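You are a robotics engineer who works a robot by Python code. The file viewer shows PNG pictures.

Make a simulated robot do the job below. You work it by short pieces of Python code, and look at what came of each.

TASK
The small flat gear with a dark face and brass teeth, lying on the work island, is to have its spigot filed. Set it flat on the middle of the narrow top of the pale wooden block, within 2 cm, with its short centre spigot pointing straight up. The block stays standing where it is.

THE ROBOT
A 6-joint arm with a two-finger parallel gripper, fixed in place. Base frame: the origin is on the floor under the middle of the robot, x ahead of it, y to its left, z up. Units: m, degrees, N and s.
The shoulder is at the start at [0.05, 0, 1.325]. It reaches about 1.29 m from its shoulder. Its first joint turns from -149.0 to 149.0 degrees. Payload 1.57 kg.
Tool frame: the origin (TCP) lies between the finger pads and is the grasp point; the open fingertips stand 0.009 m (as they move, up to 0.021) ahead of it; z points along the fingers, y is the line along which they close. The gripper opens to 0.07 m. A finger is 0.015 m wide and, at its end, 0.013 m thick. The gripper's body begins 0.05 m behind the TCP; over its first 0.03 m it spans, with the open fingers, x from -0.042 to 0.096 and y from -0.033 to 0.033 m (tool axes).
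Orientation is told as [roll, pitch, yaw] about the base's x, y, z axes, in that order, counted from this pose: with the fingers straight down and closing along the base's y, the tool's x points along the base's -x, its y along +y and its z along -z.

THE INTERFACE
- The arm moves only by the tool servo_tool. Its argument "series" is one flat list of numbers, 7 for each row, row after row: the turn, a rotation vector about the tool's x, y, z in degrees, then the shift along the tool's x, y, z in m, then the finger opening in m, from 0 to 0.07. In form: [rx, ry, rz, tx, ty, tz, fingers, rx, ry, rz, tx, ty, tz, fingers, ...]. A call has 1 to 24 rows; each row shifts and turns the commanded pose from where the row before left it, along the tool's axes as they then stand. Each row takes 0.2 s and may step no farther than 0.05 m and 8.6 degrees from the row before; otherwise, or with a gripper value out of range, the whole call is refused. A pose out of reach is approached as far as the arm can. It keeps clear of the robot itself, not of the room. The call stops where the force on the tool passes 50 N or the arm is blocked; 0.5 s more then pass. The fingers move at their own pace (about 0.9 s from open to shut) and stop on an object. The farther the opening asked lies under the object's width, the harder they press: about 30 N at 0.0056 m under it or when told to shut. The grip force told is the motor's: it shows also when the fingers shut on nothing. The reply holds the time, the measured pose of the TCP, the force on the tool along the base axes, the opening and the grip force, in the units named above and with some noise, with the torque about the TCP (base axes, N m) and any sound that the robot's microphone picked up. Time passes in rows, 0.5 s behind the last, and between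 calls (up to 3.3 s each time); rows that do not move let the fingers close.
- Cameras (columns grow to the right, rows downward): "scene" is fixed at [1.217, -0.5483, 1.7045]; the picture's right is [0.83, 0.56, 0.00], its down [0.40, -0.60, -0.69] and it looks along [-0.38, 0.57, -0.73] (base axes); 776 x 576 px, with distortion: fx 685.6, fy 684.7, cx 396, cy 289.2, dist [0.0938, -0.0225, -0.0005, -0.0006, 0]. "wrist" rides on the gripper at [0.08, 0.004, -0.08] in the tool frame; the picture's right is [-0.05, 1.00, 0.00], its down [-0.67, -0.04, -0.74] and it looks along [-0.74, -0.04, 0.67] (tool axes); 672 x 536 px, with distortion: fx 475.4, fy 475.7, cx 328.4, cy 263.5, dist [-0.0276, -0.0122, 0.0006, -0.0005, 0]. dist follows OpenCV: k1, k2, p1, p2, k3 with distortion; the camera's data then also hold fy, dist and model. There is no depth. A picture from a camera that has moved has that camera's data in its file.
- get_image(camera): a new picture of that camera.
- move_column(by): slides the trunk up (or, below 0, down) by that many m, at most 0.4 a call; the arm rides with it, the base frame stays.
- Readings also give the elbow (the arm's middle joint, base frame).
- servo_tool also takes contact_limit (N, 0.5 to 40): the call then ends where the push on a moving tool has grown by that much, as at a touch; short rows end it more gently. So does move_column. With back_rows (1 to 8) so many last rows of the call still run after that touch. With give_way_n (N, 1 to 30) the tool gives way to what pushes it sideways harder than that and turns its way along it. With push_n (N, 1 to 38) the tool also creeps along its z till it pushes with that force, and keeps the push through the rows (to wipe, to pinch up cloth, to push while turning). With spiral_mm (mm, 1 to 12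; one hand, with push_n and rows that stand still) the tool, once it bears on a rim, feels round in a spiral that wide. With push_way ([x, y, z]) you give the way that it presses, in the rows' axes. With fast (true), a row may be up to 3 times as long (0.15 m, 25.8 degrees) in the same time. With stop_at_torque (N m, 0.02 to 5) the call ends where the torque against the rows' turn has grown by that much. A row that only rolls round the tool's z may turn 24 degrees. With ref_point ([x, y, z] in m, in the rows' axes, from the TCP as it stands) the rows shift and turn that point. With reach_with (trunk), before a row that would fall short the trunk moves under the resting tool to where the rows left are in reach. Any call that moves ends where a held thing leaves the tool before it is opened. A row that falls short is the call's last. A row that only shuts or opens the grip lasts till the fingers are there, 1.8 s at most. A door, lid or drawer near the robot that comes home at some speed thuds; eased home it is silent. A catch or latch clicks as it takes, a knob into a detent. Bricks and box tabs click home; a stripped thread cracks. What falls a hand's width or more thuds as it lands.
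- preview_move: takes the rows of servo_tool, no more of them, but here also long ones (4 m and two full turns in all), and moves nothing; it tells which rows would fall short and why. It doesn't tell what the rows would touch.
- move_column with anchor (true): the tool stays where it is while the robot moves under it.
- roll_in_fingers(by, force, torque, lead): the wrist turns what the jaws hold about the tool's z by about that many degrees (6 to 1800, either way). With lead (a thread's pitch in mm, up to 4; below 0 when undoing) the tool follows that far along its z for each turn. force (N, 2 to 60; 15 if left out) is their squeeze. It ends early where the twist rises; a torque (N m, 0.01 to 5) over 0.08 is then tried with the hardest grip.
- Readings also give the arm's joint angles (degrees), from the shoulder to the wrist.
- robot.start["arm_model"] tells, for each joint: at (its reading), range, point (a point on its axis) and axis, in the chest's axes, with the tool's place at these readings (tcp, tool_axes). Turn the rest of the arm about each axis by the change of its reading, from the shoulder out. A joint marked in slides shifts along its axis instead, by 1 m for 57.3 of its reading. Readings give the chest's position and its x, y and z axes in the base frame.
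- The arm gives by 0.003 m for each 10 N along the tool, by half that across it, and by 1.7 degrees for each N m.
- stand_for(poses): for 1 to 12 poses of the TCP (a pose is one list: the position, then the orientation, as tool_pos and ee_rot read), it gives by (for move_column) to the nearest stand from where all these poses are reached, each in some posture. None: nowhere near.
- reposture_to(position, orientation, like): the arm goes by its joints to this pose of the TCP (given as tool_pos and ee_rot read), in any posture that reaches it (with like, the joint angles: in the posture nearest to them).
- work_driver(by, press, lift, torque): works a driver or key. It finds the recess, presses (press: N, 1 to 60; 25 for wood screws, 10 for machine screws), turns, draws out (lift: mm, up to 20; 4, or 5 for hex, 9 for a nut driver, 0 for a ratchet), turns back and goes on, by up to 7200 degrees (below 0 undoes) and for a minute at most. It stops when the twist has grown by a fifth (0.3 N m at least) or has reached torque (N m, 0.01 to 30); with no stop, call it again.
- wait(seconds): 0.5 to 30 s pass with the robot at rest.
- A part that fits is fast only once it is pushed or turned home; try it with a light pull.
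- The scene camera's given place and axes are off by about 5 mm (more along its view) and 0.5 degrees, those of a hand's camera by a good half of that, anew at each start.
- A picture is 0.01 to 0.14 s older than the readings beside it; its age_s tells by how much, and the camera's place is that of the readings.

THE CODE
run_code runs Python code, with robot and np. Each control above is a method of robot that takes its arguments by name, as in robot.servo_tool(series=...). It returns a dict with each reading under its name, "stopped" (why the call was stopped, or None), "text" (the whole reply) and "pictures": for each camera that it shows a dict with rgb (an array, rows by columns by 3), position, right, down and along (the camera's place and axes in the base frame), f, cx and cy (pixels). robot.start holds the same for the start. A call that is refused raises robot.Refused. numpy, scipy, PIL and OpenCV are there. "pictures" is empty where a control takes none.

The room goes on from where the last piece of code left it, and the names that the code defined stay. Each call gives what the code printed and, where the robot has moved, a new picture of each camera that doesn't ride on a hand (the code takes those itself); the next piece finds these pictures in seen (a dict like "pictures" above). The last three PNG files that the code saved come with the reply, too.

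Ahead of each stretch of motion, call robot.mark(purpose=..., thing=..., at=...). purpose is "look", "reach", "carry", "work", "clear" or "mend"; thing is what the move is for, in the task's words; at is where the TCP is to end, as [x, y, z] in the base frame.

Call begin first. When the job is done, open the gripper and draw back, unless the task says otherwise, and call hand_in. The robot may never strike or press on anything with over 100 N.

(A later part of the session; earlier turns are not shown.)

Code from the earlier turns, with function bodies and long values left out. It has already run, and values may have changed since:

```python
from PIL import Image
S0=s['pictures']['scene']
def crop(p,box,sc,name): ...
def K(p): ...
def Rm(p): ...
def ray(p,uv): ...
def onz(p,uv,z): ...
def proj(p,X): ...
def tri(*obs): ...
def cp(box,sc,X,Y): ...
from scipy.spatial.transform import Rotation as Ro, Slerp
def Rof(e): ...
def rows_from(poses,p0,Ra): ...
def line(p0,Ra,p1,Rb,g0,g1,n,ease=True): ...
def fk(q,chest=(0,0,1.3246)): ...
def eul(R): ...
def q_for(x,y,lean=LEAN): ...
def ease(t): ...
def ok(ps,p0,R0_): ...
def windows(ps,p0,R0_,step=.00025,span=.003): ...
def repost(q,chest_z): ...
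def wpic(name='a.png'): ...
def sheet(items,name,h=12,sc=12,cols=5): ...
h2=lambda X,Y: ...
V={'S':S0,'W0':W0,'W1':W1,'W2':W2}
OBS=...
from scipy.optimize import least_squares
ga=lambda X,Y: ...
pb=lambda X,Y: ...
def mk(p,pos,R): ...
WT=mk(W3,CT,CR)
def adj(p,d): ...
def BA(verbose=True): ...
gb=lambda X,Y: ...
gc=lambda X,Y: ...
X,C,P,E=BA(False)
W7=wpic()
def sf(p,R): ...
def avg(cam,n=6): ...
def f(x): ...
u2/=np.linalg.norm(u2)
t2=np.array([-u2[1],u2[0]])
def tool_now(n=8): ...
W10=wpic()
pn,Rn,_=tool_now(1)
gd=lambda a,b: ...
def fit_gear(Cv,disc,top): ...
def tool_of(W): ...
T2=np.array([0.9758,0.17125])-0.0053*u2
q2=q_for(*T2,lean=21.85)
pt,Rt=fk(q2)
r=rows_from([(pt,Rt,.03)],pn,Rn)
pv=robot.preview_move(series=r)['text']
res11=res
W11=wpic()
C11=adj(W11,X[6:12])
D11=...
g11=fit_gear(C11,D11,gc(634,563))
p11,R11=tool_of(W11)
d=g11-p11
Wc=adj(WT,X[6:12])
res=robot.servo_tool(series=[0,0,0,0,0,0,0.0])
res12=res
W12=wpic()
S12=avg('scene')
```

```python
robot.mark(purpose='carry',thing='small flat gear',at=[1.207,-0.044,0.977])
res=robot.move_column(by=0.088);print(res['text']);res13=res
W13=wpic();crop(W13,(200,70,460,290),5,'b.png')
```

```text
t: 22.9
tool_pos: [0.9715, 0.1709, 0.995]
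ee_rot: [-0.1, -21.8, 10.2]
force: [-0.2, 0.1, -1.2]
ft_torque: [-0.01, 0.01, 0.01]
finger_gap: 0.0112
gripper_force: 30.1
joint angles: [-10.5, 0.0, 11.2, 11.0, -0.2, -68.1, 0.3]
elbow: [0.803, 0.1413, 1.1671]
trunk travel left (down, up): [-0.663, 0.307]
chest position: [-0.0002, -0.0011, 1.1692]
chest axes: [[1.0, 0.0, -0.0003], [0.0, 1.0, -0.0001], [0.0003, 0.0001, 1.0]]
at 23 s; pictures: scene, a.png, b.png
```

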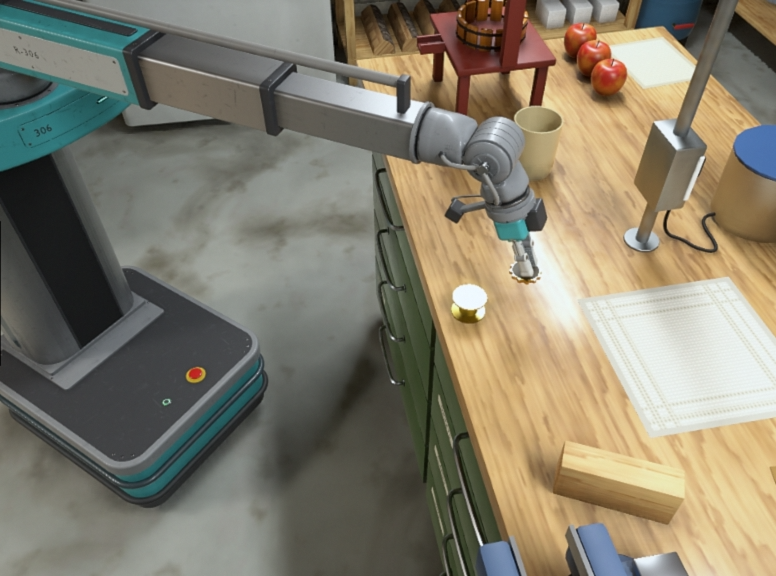

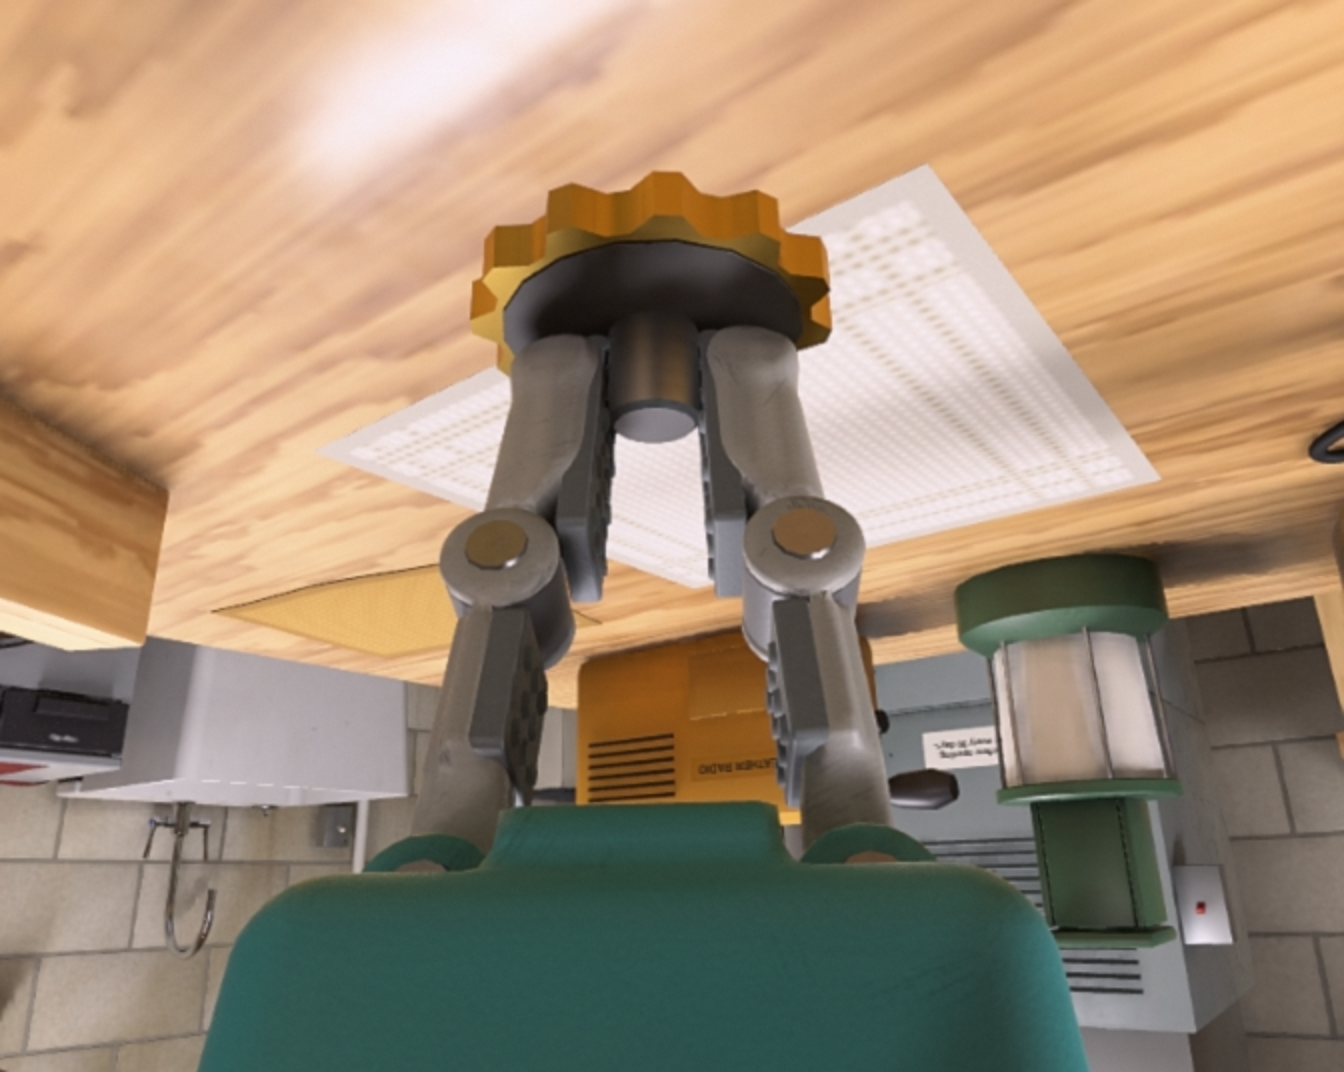

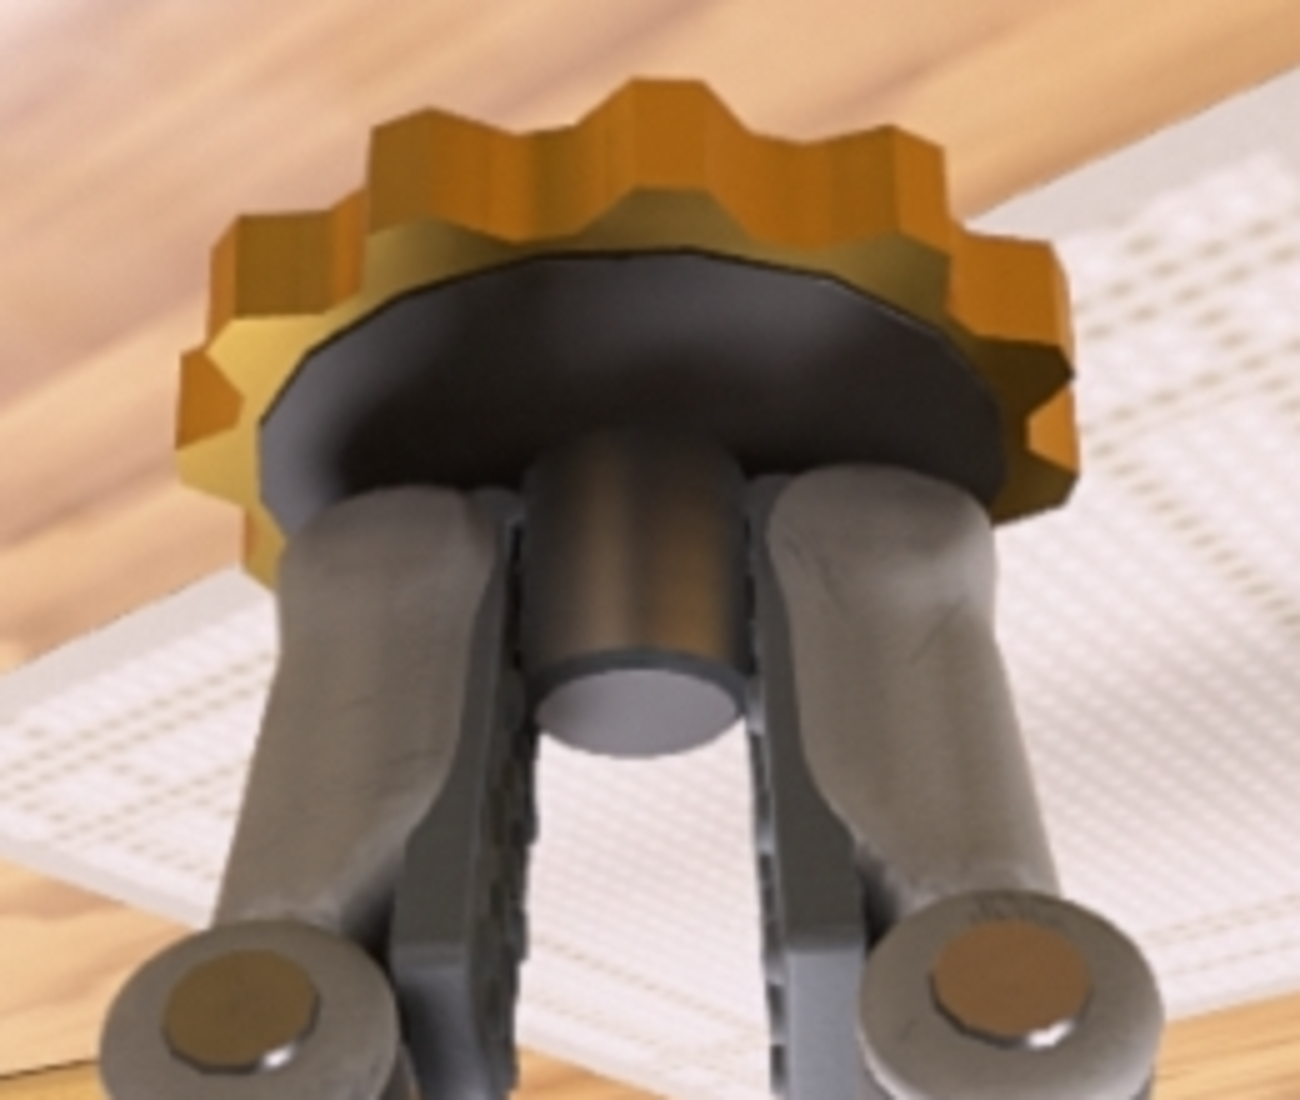

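```python
V['W10']=W10;V['W13']=W13;V['W7']=W7
OBS['mA']['W13']=h2(316,453);OBS['mB']['W13']=h2(927,164);OBS['mD']['W13']=h2(1161,479);OBS['mC']['W13']=h2(695,589)
OBS['tFR']['W13']=h2(143,645);OBS['bFR']['W13']=h2(169,490);OBS['tFL']['W13']=h2(62,649)
OBS['mB']['W10']=h2(948,433);OBS['mD']['W10']=h2(1179,636);OBS['tFR']['W10']=h2(112,819);OBS['bFR']['W10']=h2(140,648)
OBS['mA']['W7']=h2(178,486);OBS['tFR']['W7']=h2(24,641);OBS['bFR']['W7']=h2(51,511);OBS['mD']['W7']=h2(876,526)
X,C,P,E=BA()
BC=np.mean([P[k] for k in('tFR','tFL','tNL','tNR')],0);print('BC',BC)
ts=[tool_of(W) for W in(W11,W12,W13)]
pn=np.mean([t[0][:2] for t in ts]+[np.array(r_['tool_pos'][:2]) for r_ in(res11,res12,res13)],0)
en=np.mean([eul(t[1]) for t in ts]+[r_['ee_rot'] for r_ in(res11,res12,res13)],0);print(pn,en)
ub=BC[:2]-[0.05,0];ub/=np.linalg.norm(ub);Tb=BC[:2]-0.0048*ub
qn=q_for(*pn,lean=21.85);qb=q_for(*Tb,lean=21.85)
pA,RA=fk(qn);RA=Rof(en);pB,_=fk(qb);RB=Rof([en[0],en[1],en[2]-(qb[0]-qn[0])])
def carry(dz,n=22,b=0):
    sl=Slerp([0,1],Ro.from_matrix([RA,RB]));ps=[]
    for i in range(1,n+1):
        t=i/n;t=.15*t+.85*(3*t*t-2*t**3);t=min(t,1)
        ps.append((pA+(pB-pA)*t+[0,0,dz*t+b*min(i/5,1)],sl(t).as_matrix(),0.0))
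    return rows_from(ps,pA,RA)
for dz in np.arange(-.005,.0051,.0005): print(round(dz,4),robot.preview_move(series=carry(dz))['text'][:50])
for b in np.arange(-.003,.0031,.0005): print('b',round(b,4),robot.preview_move(series=carry(0,b=b))['text'][:50])
```

```text
rms 0.4757116361016 max 2.097885411270042 scene [ 0.0009 -0.0012  0.0067 -0.0693  0.2441  0.0841] wrist [ 0.002  -0.0011 -0.0011 -0.0652 -0.5153  0.24  ]
mA [1.2258 0.0661 0.8788]
mB [1.0428 0.2484 0.8788]
mC [1.4097 0.249  0.8791]
tFR [ 1.2725 -0.007   0.9474]
tFL [ 1.2826 -0.0427  0.9474]
tNL [ 1.1508 -0.0833  0.9473]
tNR [ 1.1401 -0.0486  0.9473]
bNL [ 1.1509 -0.083   0.8786]
mD [1.2267 0.4325 0.8791]
bFR [ 1.2725 -0.0069  0.8785]
gx,gy,gz,sz,gr,zt,zb,w0,w1,z0,z1,y0,y1
 [ 0.8711  0.2268  0.8848  0.8981  0.0199  0.8784  0.9474  0.0073  0.0069
  0.0173 -0.0138  0.0197  0.021 ] 
 [0.0022 0.0006 0.0019 0.0018 0.0001 0.0019 0.0019 0.0003 0.0004 0.0019
 0.0018 0.0004 0.0004]
BC [ 1.2115 -0.0454  0.9474]
[0.9707 0.1705] [ -0.0653 -21.8398  10.2849]
-0.005 would fall short: row 19 (row 19: the arm is stret
-0.0045 would fall short: row 20 (row 20: the arm is stret
-0.004 would fall short: row 20 (row 20: the arm is stret
-0.0035 every row is in reach
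-0.003 every row is in reach
-0.0025 every row is in reach
-0.002 every row is in reach
-0.0015 every row is in reach
-0.001 every row is in reach
-0.0005 every row is in reach
-0.0 every row is in reach
0.0005 every row is in reach
0.001 would fall short: row 16 (row 16: the arm can't ta
0.0015 would fall short: row 14 (row 14: the arm can't ta
0.002 would fall short: row 14 (row 14: the arm can't ta
0.0025 would fall short: row 14 (row 14: the arm can't ta
0.003 would fall short: row 13 (row 13: the arm can't ta
0.0035 would fall short: row 13 (row 13: the arm can't ta
0.004 would fall short: row 12, 16 (row 12: the arm can'
0.0045 would fall short: row 12, 16 (row 12: the arm can'
0.005 would fall short: row 11, 15 (row 11: the arm can'
b -0.003 would fall short: row 5 (row 5: the arm can't take
b -0.0025 would fall short: row 5 (row 5: the arm can't take
b -0.002 every row is in reach
b -0.0015 every row is in reach
b -0.001 every row is in reach
b -0.0005 every row is in reach
b 0.0 every row is in reach
b 0.0005 every row is in reach
b 0.001 would fall short: row 16 (row 16: the arm can't ta
b 0.0015 would fall short: row 14 (row 14: the arm can't ta
b 0.002 would fall short: row 13 (row 13: the arm can't ta
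b 0.0025 would fall short: row 8 (row 8: the arm can't take
b 0.003 would fall short: row 6, 16 (row 6: the arm can't
at 23 s; pictures: scene
```

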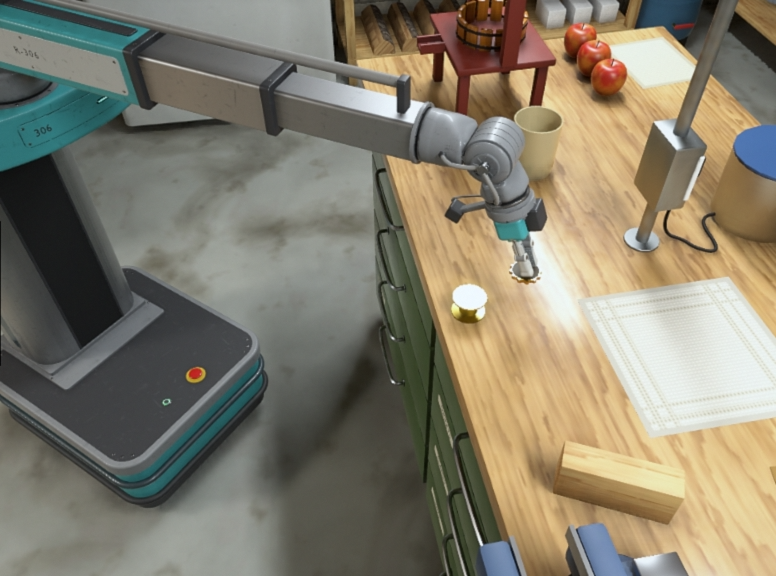

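```python
r=carry(-.001,b=-.0001);pv=robot.preview_move(series=r)['text'];print(pv,Tb)
if 'every' in pv:
    robot.mark(purpose='carry',thing='small flat gear',at=[float(Tb[0]),float(Tb[1]),0.977])
    res=robot.servo_tool(series=r);print(res['text']);res14=res
    W14=wpic()
    S14=avg('scene');crop(S14,(530,380,720,540),6,'c.png')
```

```text
every row is in reach [ 1.2067 -0.0452]
t: 28.1
tool_pos: [1.207, -0.0444, 0.9959]
ee_rot: [0.1, -22.1, -2.7]
force: [-0.5, -0.2, -0.3]
ft_torque: [0.04, -0.02, 0.01]
finger_gap: 0.0112
gripper_force: 29.9
joint angles: [2.2, 0.0, 17.5, 17.3, -0.1, -67.8, 0.5]
elbow: [1.0345, -0.0379, 1.1685]
joints allow a turn about the tool's z of: [170.0, -170.0]
trunk travel left (down, up): [-0.663, 0.307]
chest position: [-0.0001, -0.0012, 1.1691]
chest axes: [[1.0, 0.0, -0.0003], [0.0, 1.0, 0.0], [0.0003, 0.0, 1.0]]
at 28 s; pictures: scene, a.png, c.png
```

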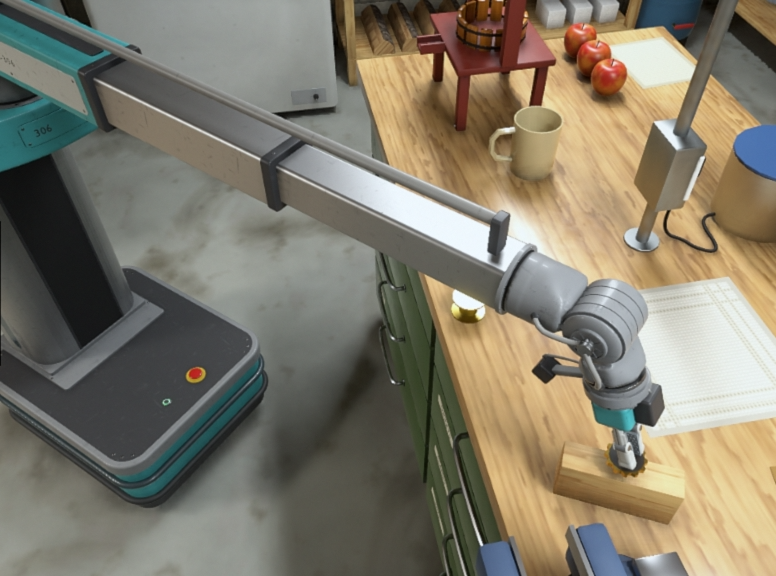

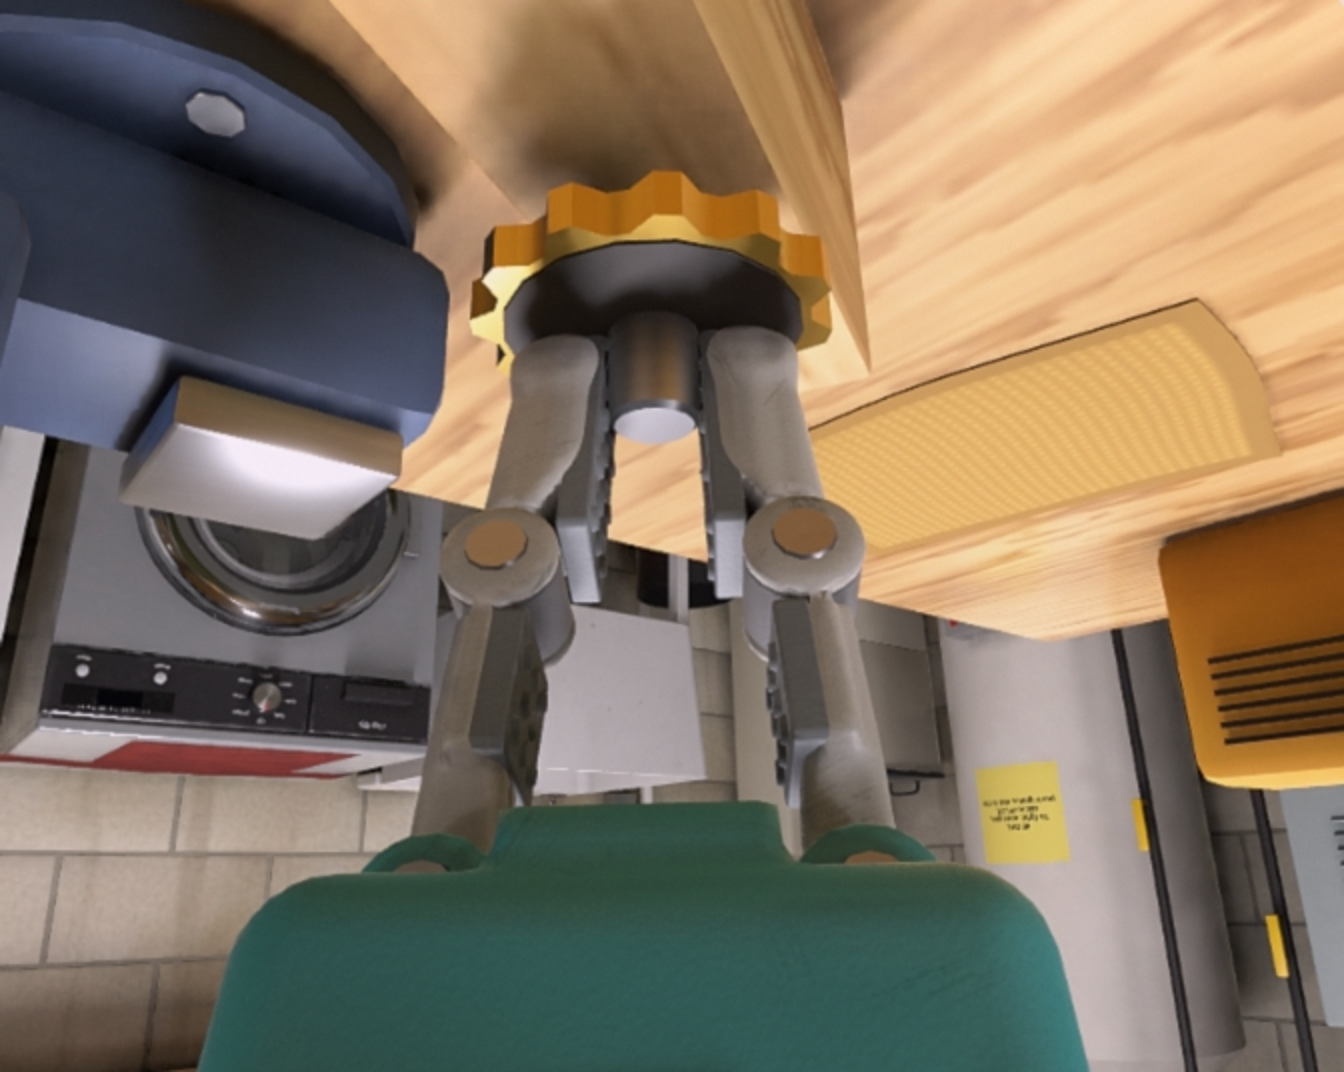

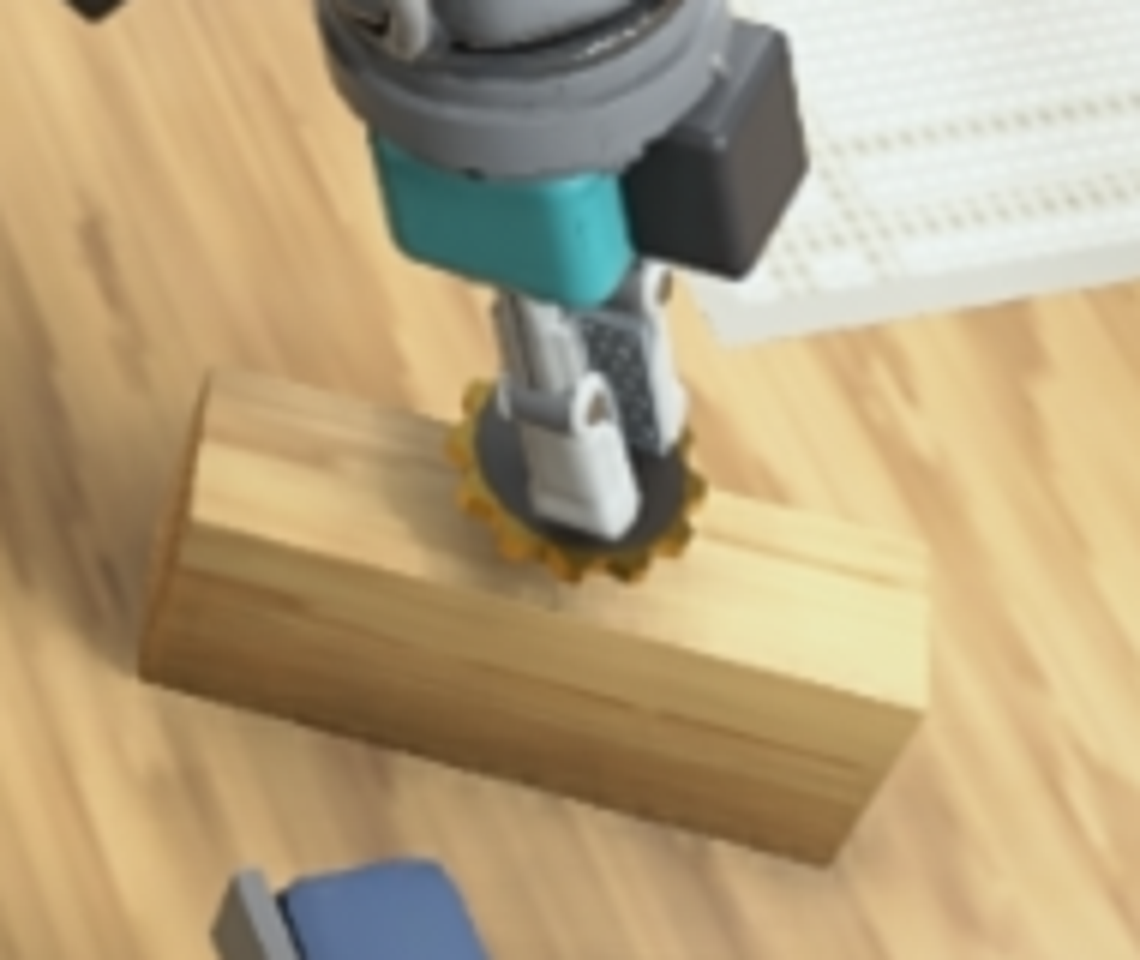

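```python
C14=adj(W14,X[6:12]);zb=E[6]
g14=fit_gear(C14,[(a+.6,b+.6) for a,b in D11],gc(637,564));print('gear face',g14,'bottom over top',g14[2]-(E[2]-E[5])-zb)
ax=(P['tFR']+P['tFL']-P['tNL']-P['tNR'])[:2];ax/=np.linalg.norm(ax);nx=np.array([-ax[1],ax[0]])
for q in((330,2),(470,156),(693,2),(775,170),(871,372)):
    Y=onz(C14,h2(*q),zb);print(q,Y,'along',(Y-g14)[:2]@ax,'across',(Y-g14)[:2]@nx)
print('scene',onz(C['S'],cp((530,380),6,579,466),g14[2]),BC)
```

```text
gear face [ 1.2112 -0.0454  0.9739] bottom over top 0.020116669044805024
(330, 2) [ 1.1778 -0.0781  0.9474] along -0.0416543889879107 across -0.021351749180646282
(470, 156) [ 1.2045 -0.0696  0.9474] along -0.013590882541414285 across -0.021133655105785618
(693, 2) [ 1.1833 -0.0371  0.9474] along -0.02424511019457192 across 0.016247726455222013
(775, 170) [ 1.213  -0.0274  0.9474] along 0.007000113043758718 across 0.016591747275905306
(871, 372) [ 1.2754 -0.0075  0.9474] along 0.07253707215137087 across 0.017052055570342773
scene [ 1.2103 -0.047   0.9739] [ 1.2115 -0.0454  0.9474]
at 28 s; pictures: none, as the robot has not moved
```

```python
robot.mark(purpose='carry',thing='small flat gear',at=[1.207,-0.0448,0.976])
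res=robot.move_column(by=-0.021,contact_limit=3);print(res['text']);res15=res
W15=wpic()
S15=avg('scene');crop(S15,(530,380,720,540),6,'c.png')
```

```text
t: 30.0
tool_pos: [1.2054, -0.0453, 0.9793]
ee_rot: [0.1, -22.0, -2.7]
force: [0.1, -0.3, -0.6]
ft_torque: [0.01, -0.01, -0.01]
finger_gap: 0.0112
gripper_force: 29.6
joint angles: [2.2, 0.0, 17.5, 17.3, -0.1, -67.8, 0.5]
elbow: [1.0385, -0.0395, 1.1513]
trunk travel left (down, up): [-0.646, 0.324]
chest position: [-0.0002, -0.0003, 1.1515]
chest axes: [[1.0, 0.0, -0.0001], [0.0, 1.0, 0.0], [0.0001, 0.0, 1.0]]
stopped: the force on the tool changed by as much as was asked; the commanded pose is now the measured one
at 30 s; pictures: scene, a.png, c.png
```

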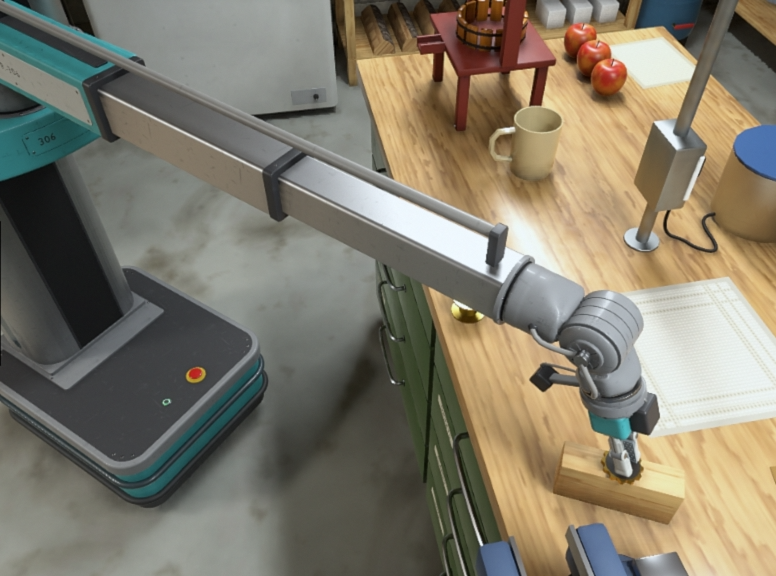

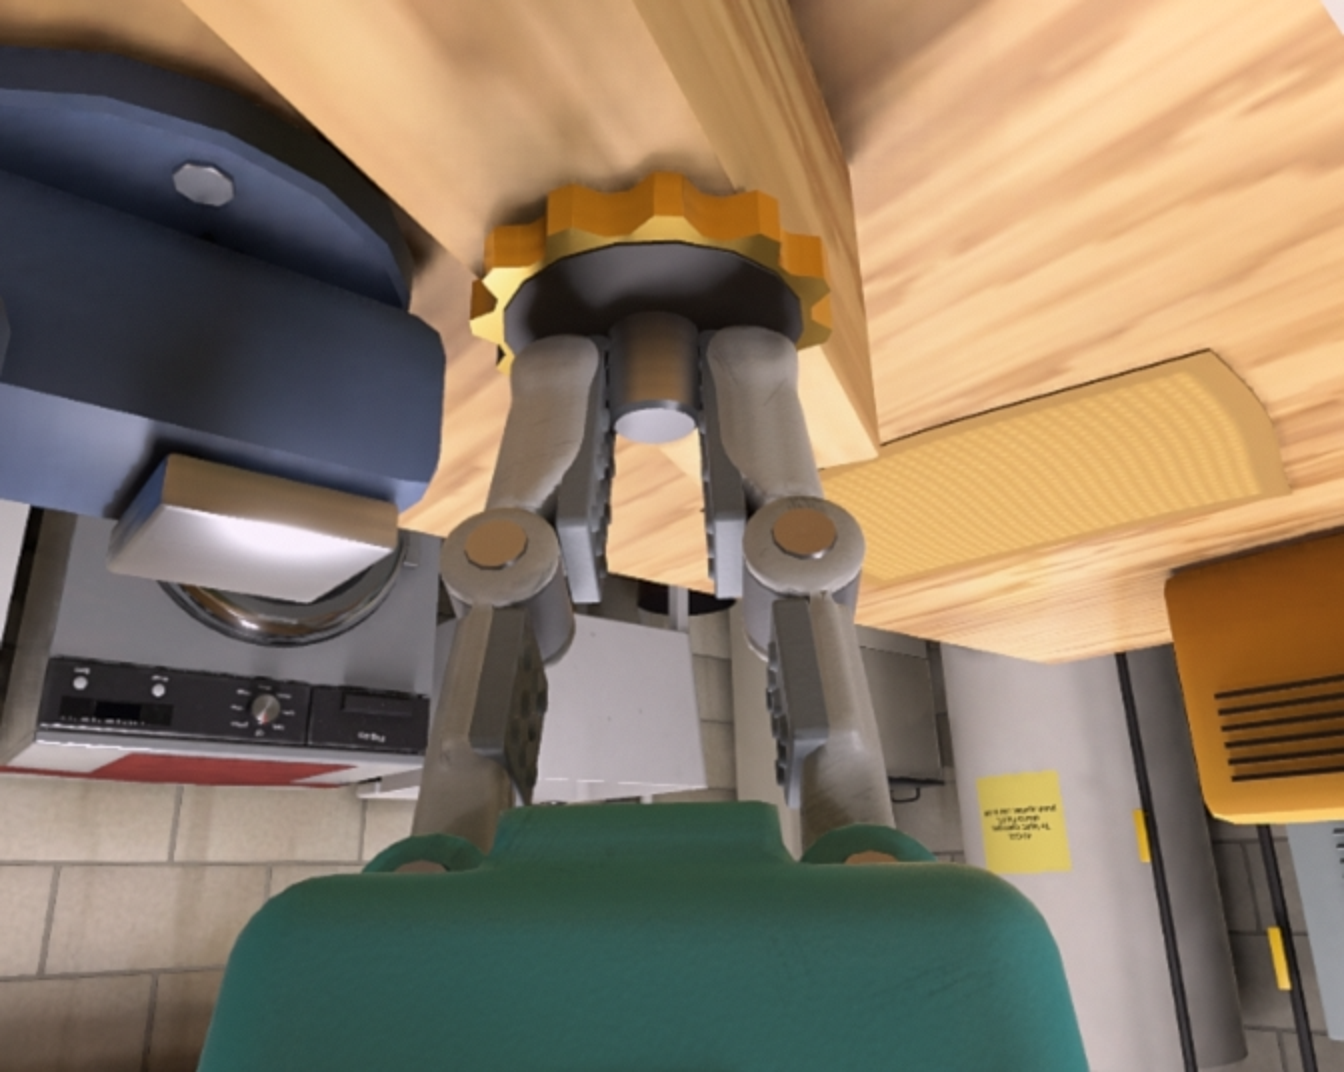

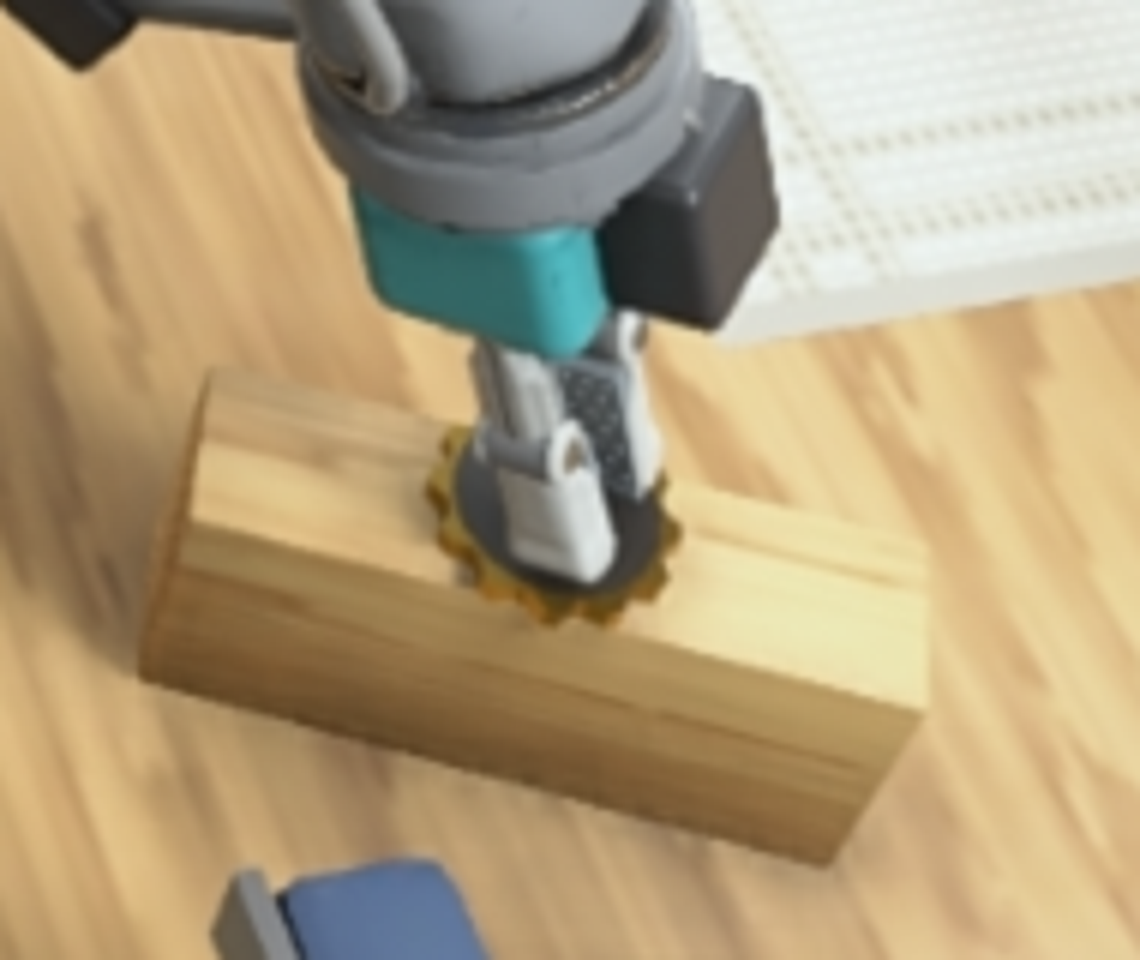

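```python
robot.mark(purpose='clear',thing='small flat gear',at=[1.206,-0.045,1.10])
res=robot.servo_tool(series=[0,0,0,0,0,0,0.05]);print(res['text'])
W16=wpic()
if res['finger_gap']>0.04 and not res['stopped']:
    res=robot.move_column(by=0.125);print(res['text'])
S17=avg('scene');crop(S17,(530,380,720,540),6,'c.png')
```

```text
t: 31.0
tool_pos: [1.2056, -0.0453, 0.9791]
ee_rot: [0.1, -22.0, -2.7]
force: [-0.1, 0.2, -1.1]
mean force: [-0.07, 0.06, 0.03]
ft_torque: [-0.01, 0.0, 0.04]
finger_gap: 0.0493
gripper_force: 0.0
joint angles: [2.2, 0.0, 17.5, 17.3, -0.1, -67.9, 0.5]
elbow: [1.0385, -0.0395, 1.1513]
joints allow a turn about the tool's z of: [170.0, -170.0]
trunk travel left (down, up): [-0.646, 0.324]
chest position: [0.0, -0.0003, 1.1515]
chest axes: [[1.0, 0.0, -0.0002], [0.0, 1.0, 0.0], [0.0002, 0.0, 1.0]]
t: 33.0
tool_pos: [1.2072, -0.0451, 1.1027]
ee_rot: [0.1, -22.1, -2.7]
force: [0.1, 0.2, 0.0]
ft_torque: [0.0, -0.01, -0.02]
finger_gap: 0.0493
gripper_force: 0.1
joint angles: [2.2, 0.0, 17.5, 17.3, -0.1, -67.8, 0.5]
elbow: [1.0353, -0.04, 1.2791]
trunk travel left (down, up): [-0.771, 0.199]
chest position: [-0.0003, -0.0001, 1.2755]
chest axes: [[1.0, 0.0, -0.0004], [0.0, 1.0, 0.0], [0.0004, 0.0, 1.0]]
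at 33 s; pictures: scene, a.png, c.png
```

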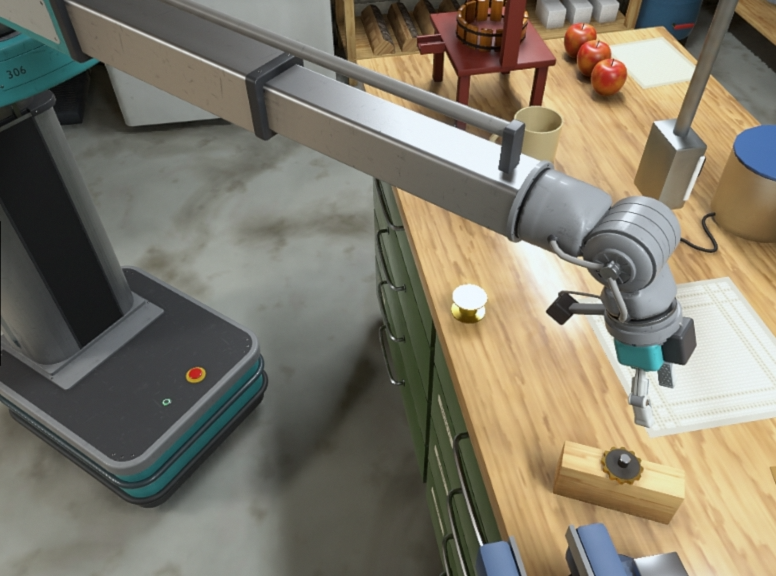

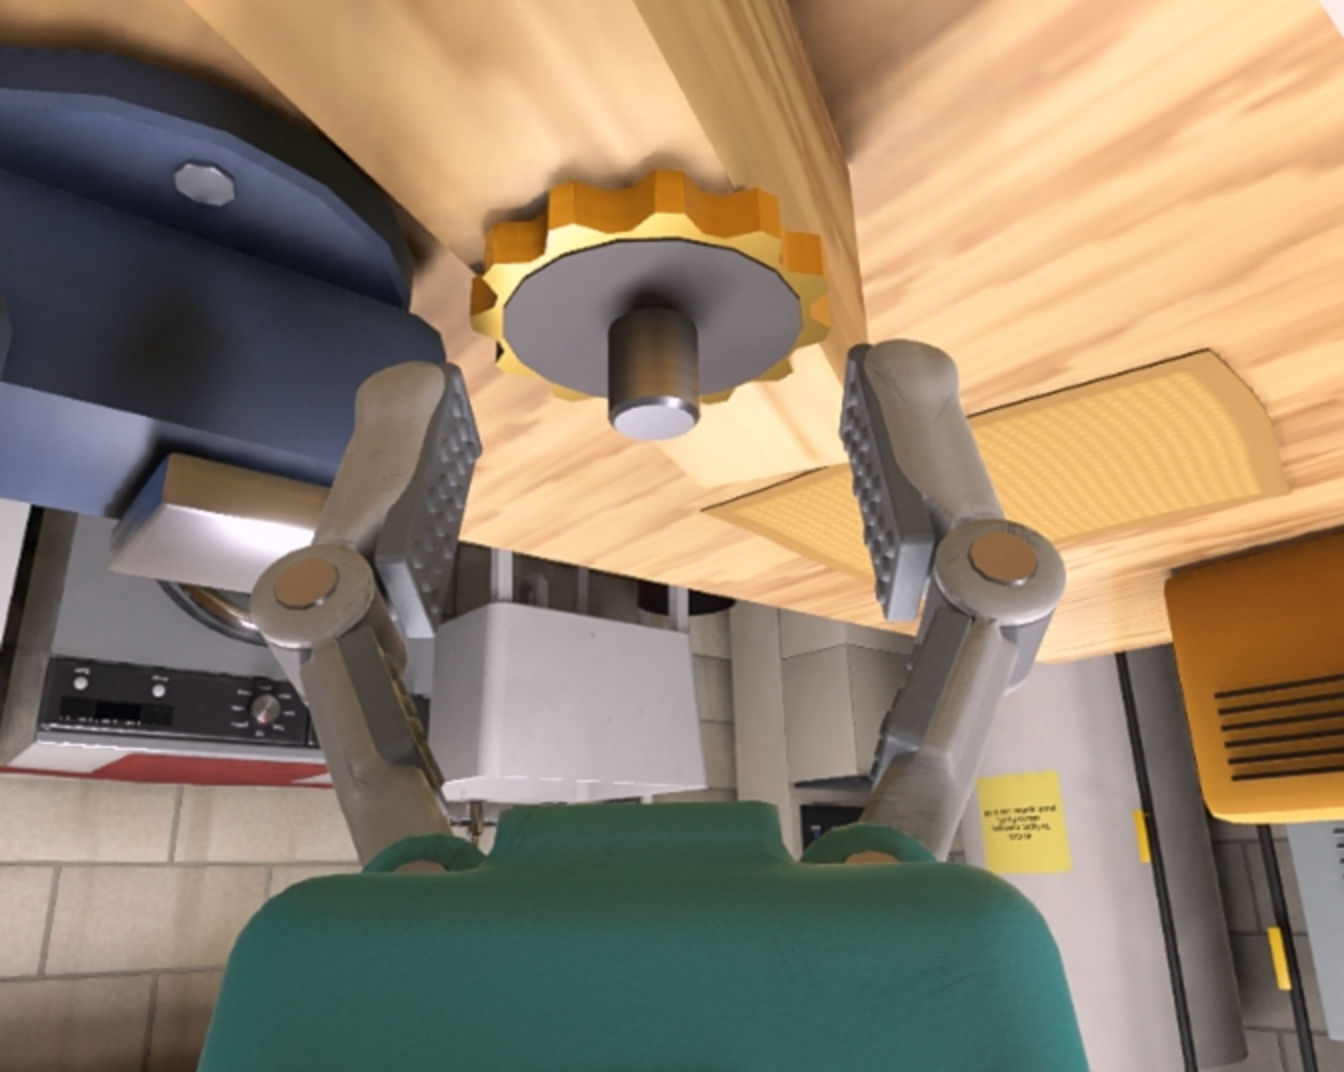

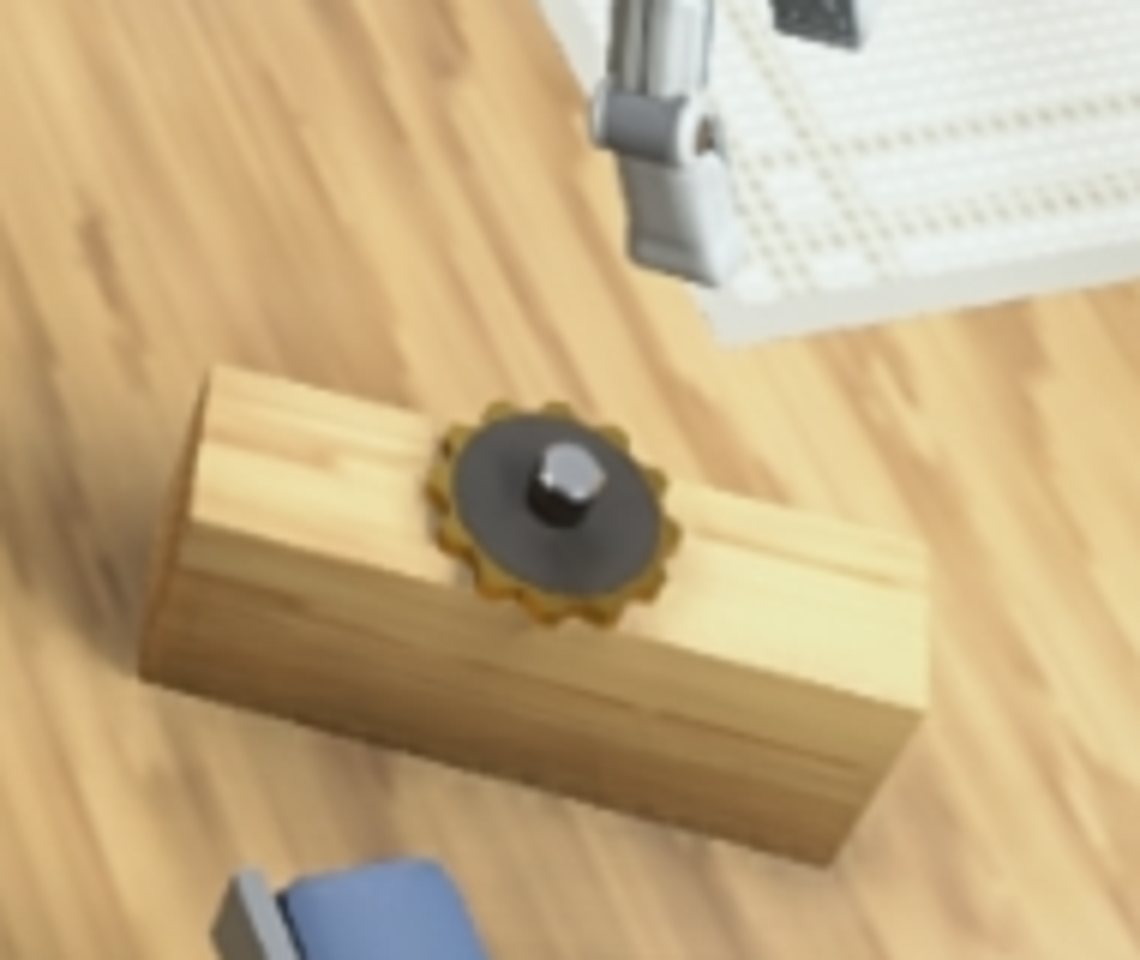

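```python
c6=lambda a,b:cp((530,380),6,a,b)
cs=np.array([onz(C['S'],c6(*q),zb) for q in((191,521),(925,712),(928,544),(213,366))])
gf=onz(C['S'],c6(557,505),zb+.0064);gt=onz(C['S'],c6(571,472),zb+.0197)
print('top middle',cs.mean(0),'gear face',gf,'spigot top',gt,'offset',np.linalg.norm((gf-cs.mean(0))[:2]))
print('block corner shift px',[np.round(np.array(c6(*q))-OBS[k]['S'],1) for q,k in(((191,521),'tNL'),((925,712),'tFL'),((213,366),'tNR'))])
Image.fromarray(np.hstack([S0['rgb'][:,340:],S17['rgb'][:,340:]])).save('a.png')
```

```text
top middle [ 1.2116 -0.0456  0.9474] gear face [ 1.2097 -0.044   0.9538] spigot top [ 1.2095 -0.0445  0.9671] offset 0.002470681109618884
block corner shift px [array([0., 0.]), array([-0. ,  0.1]), array([ 0.1, -0. ])]
at 33 s; pictures: a.png
```

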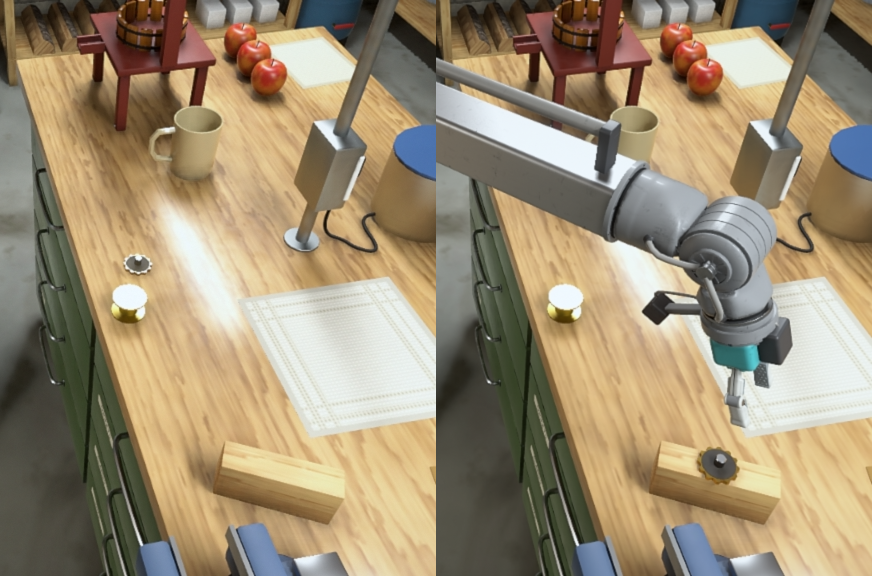

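Request:
hand_in()

```text
Handed in.
```

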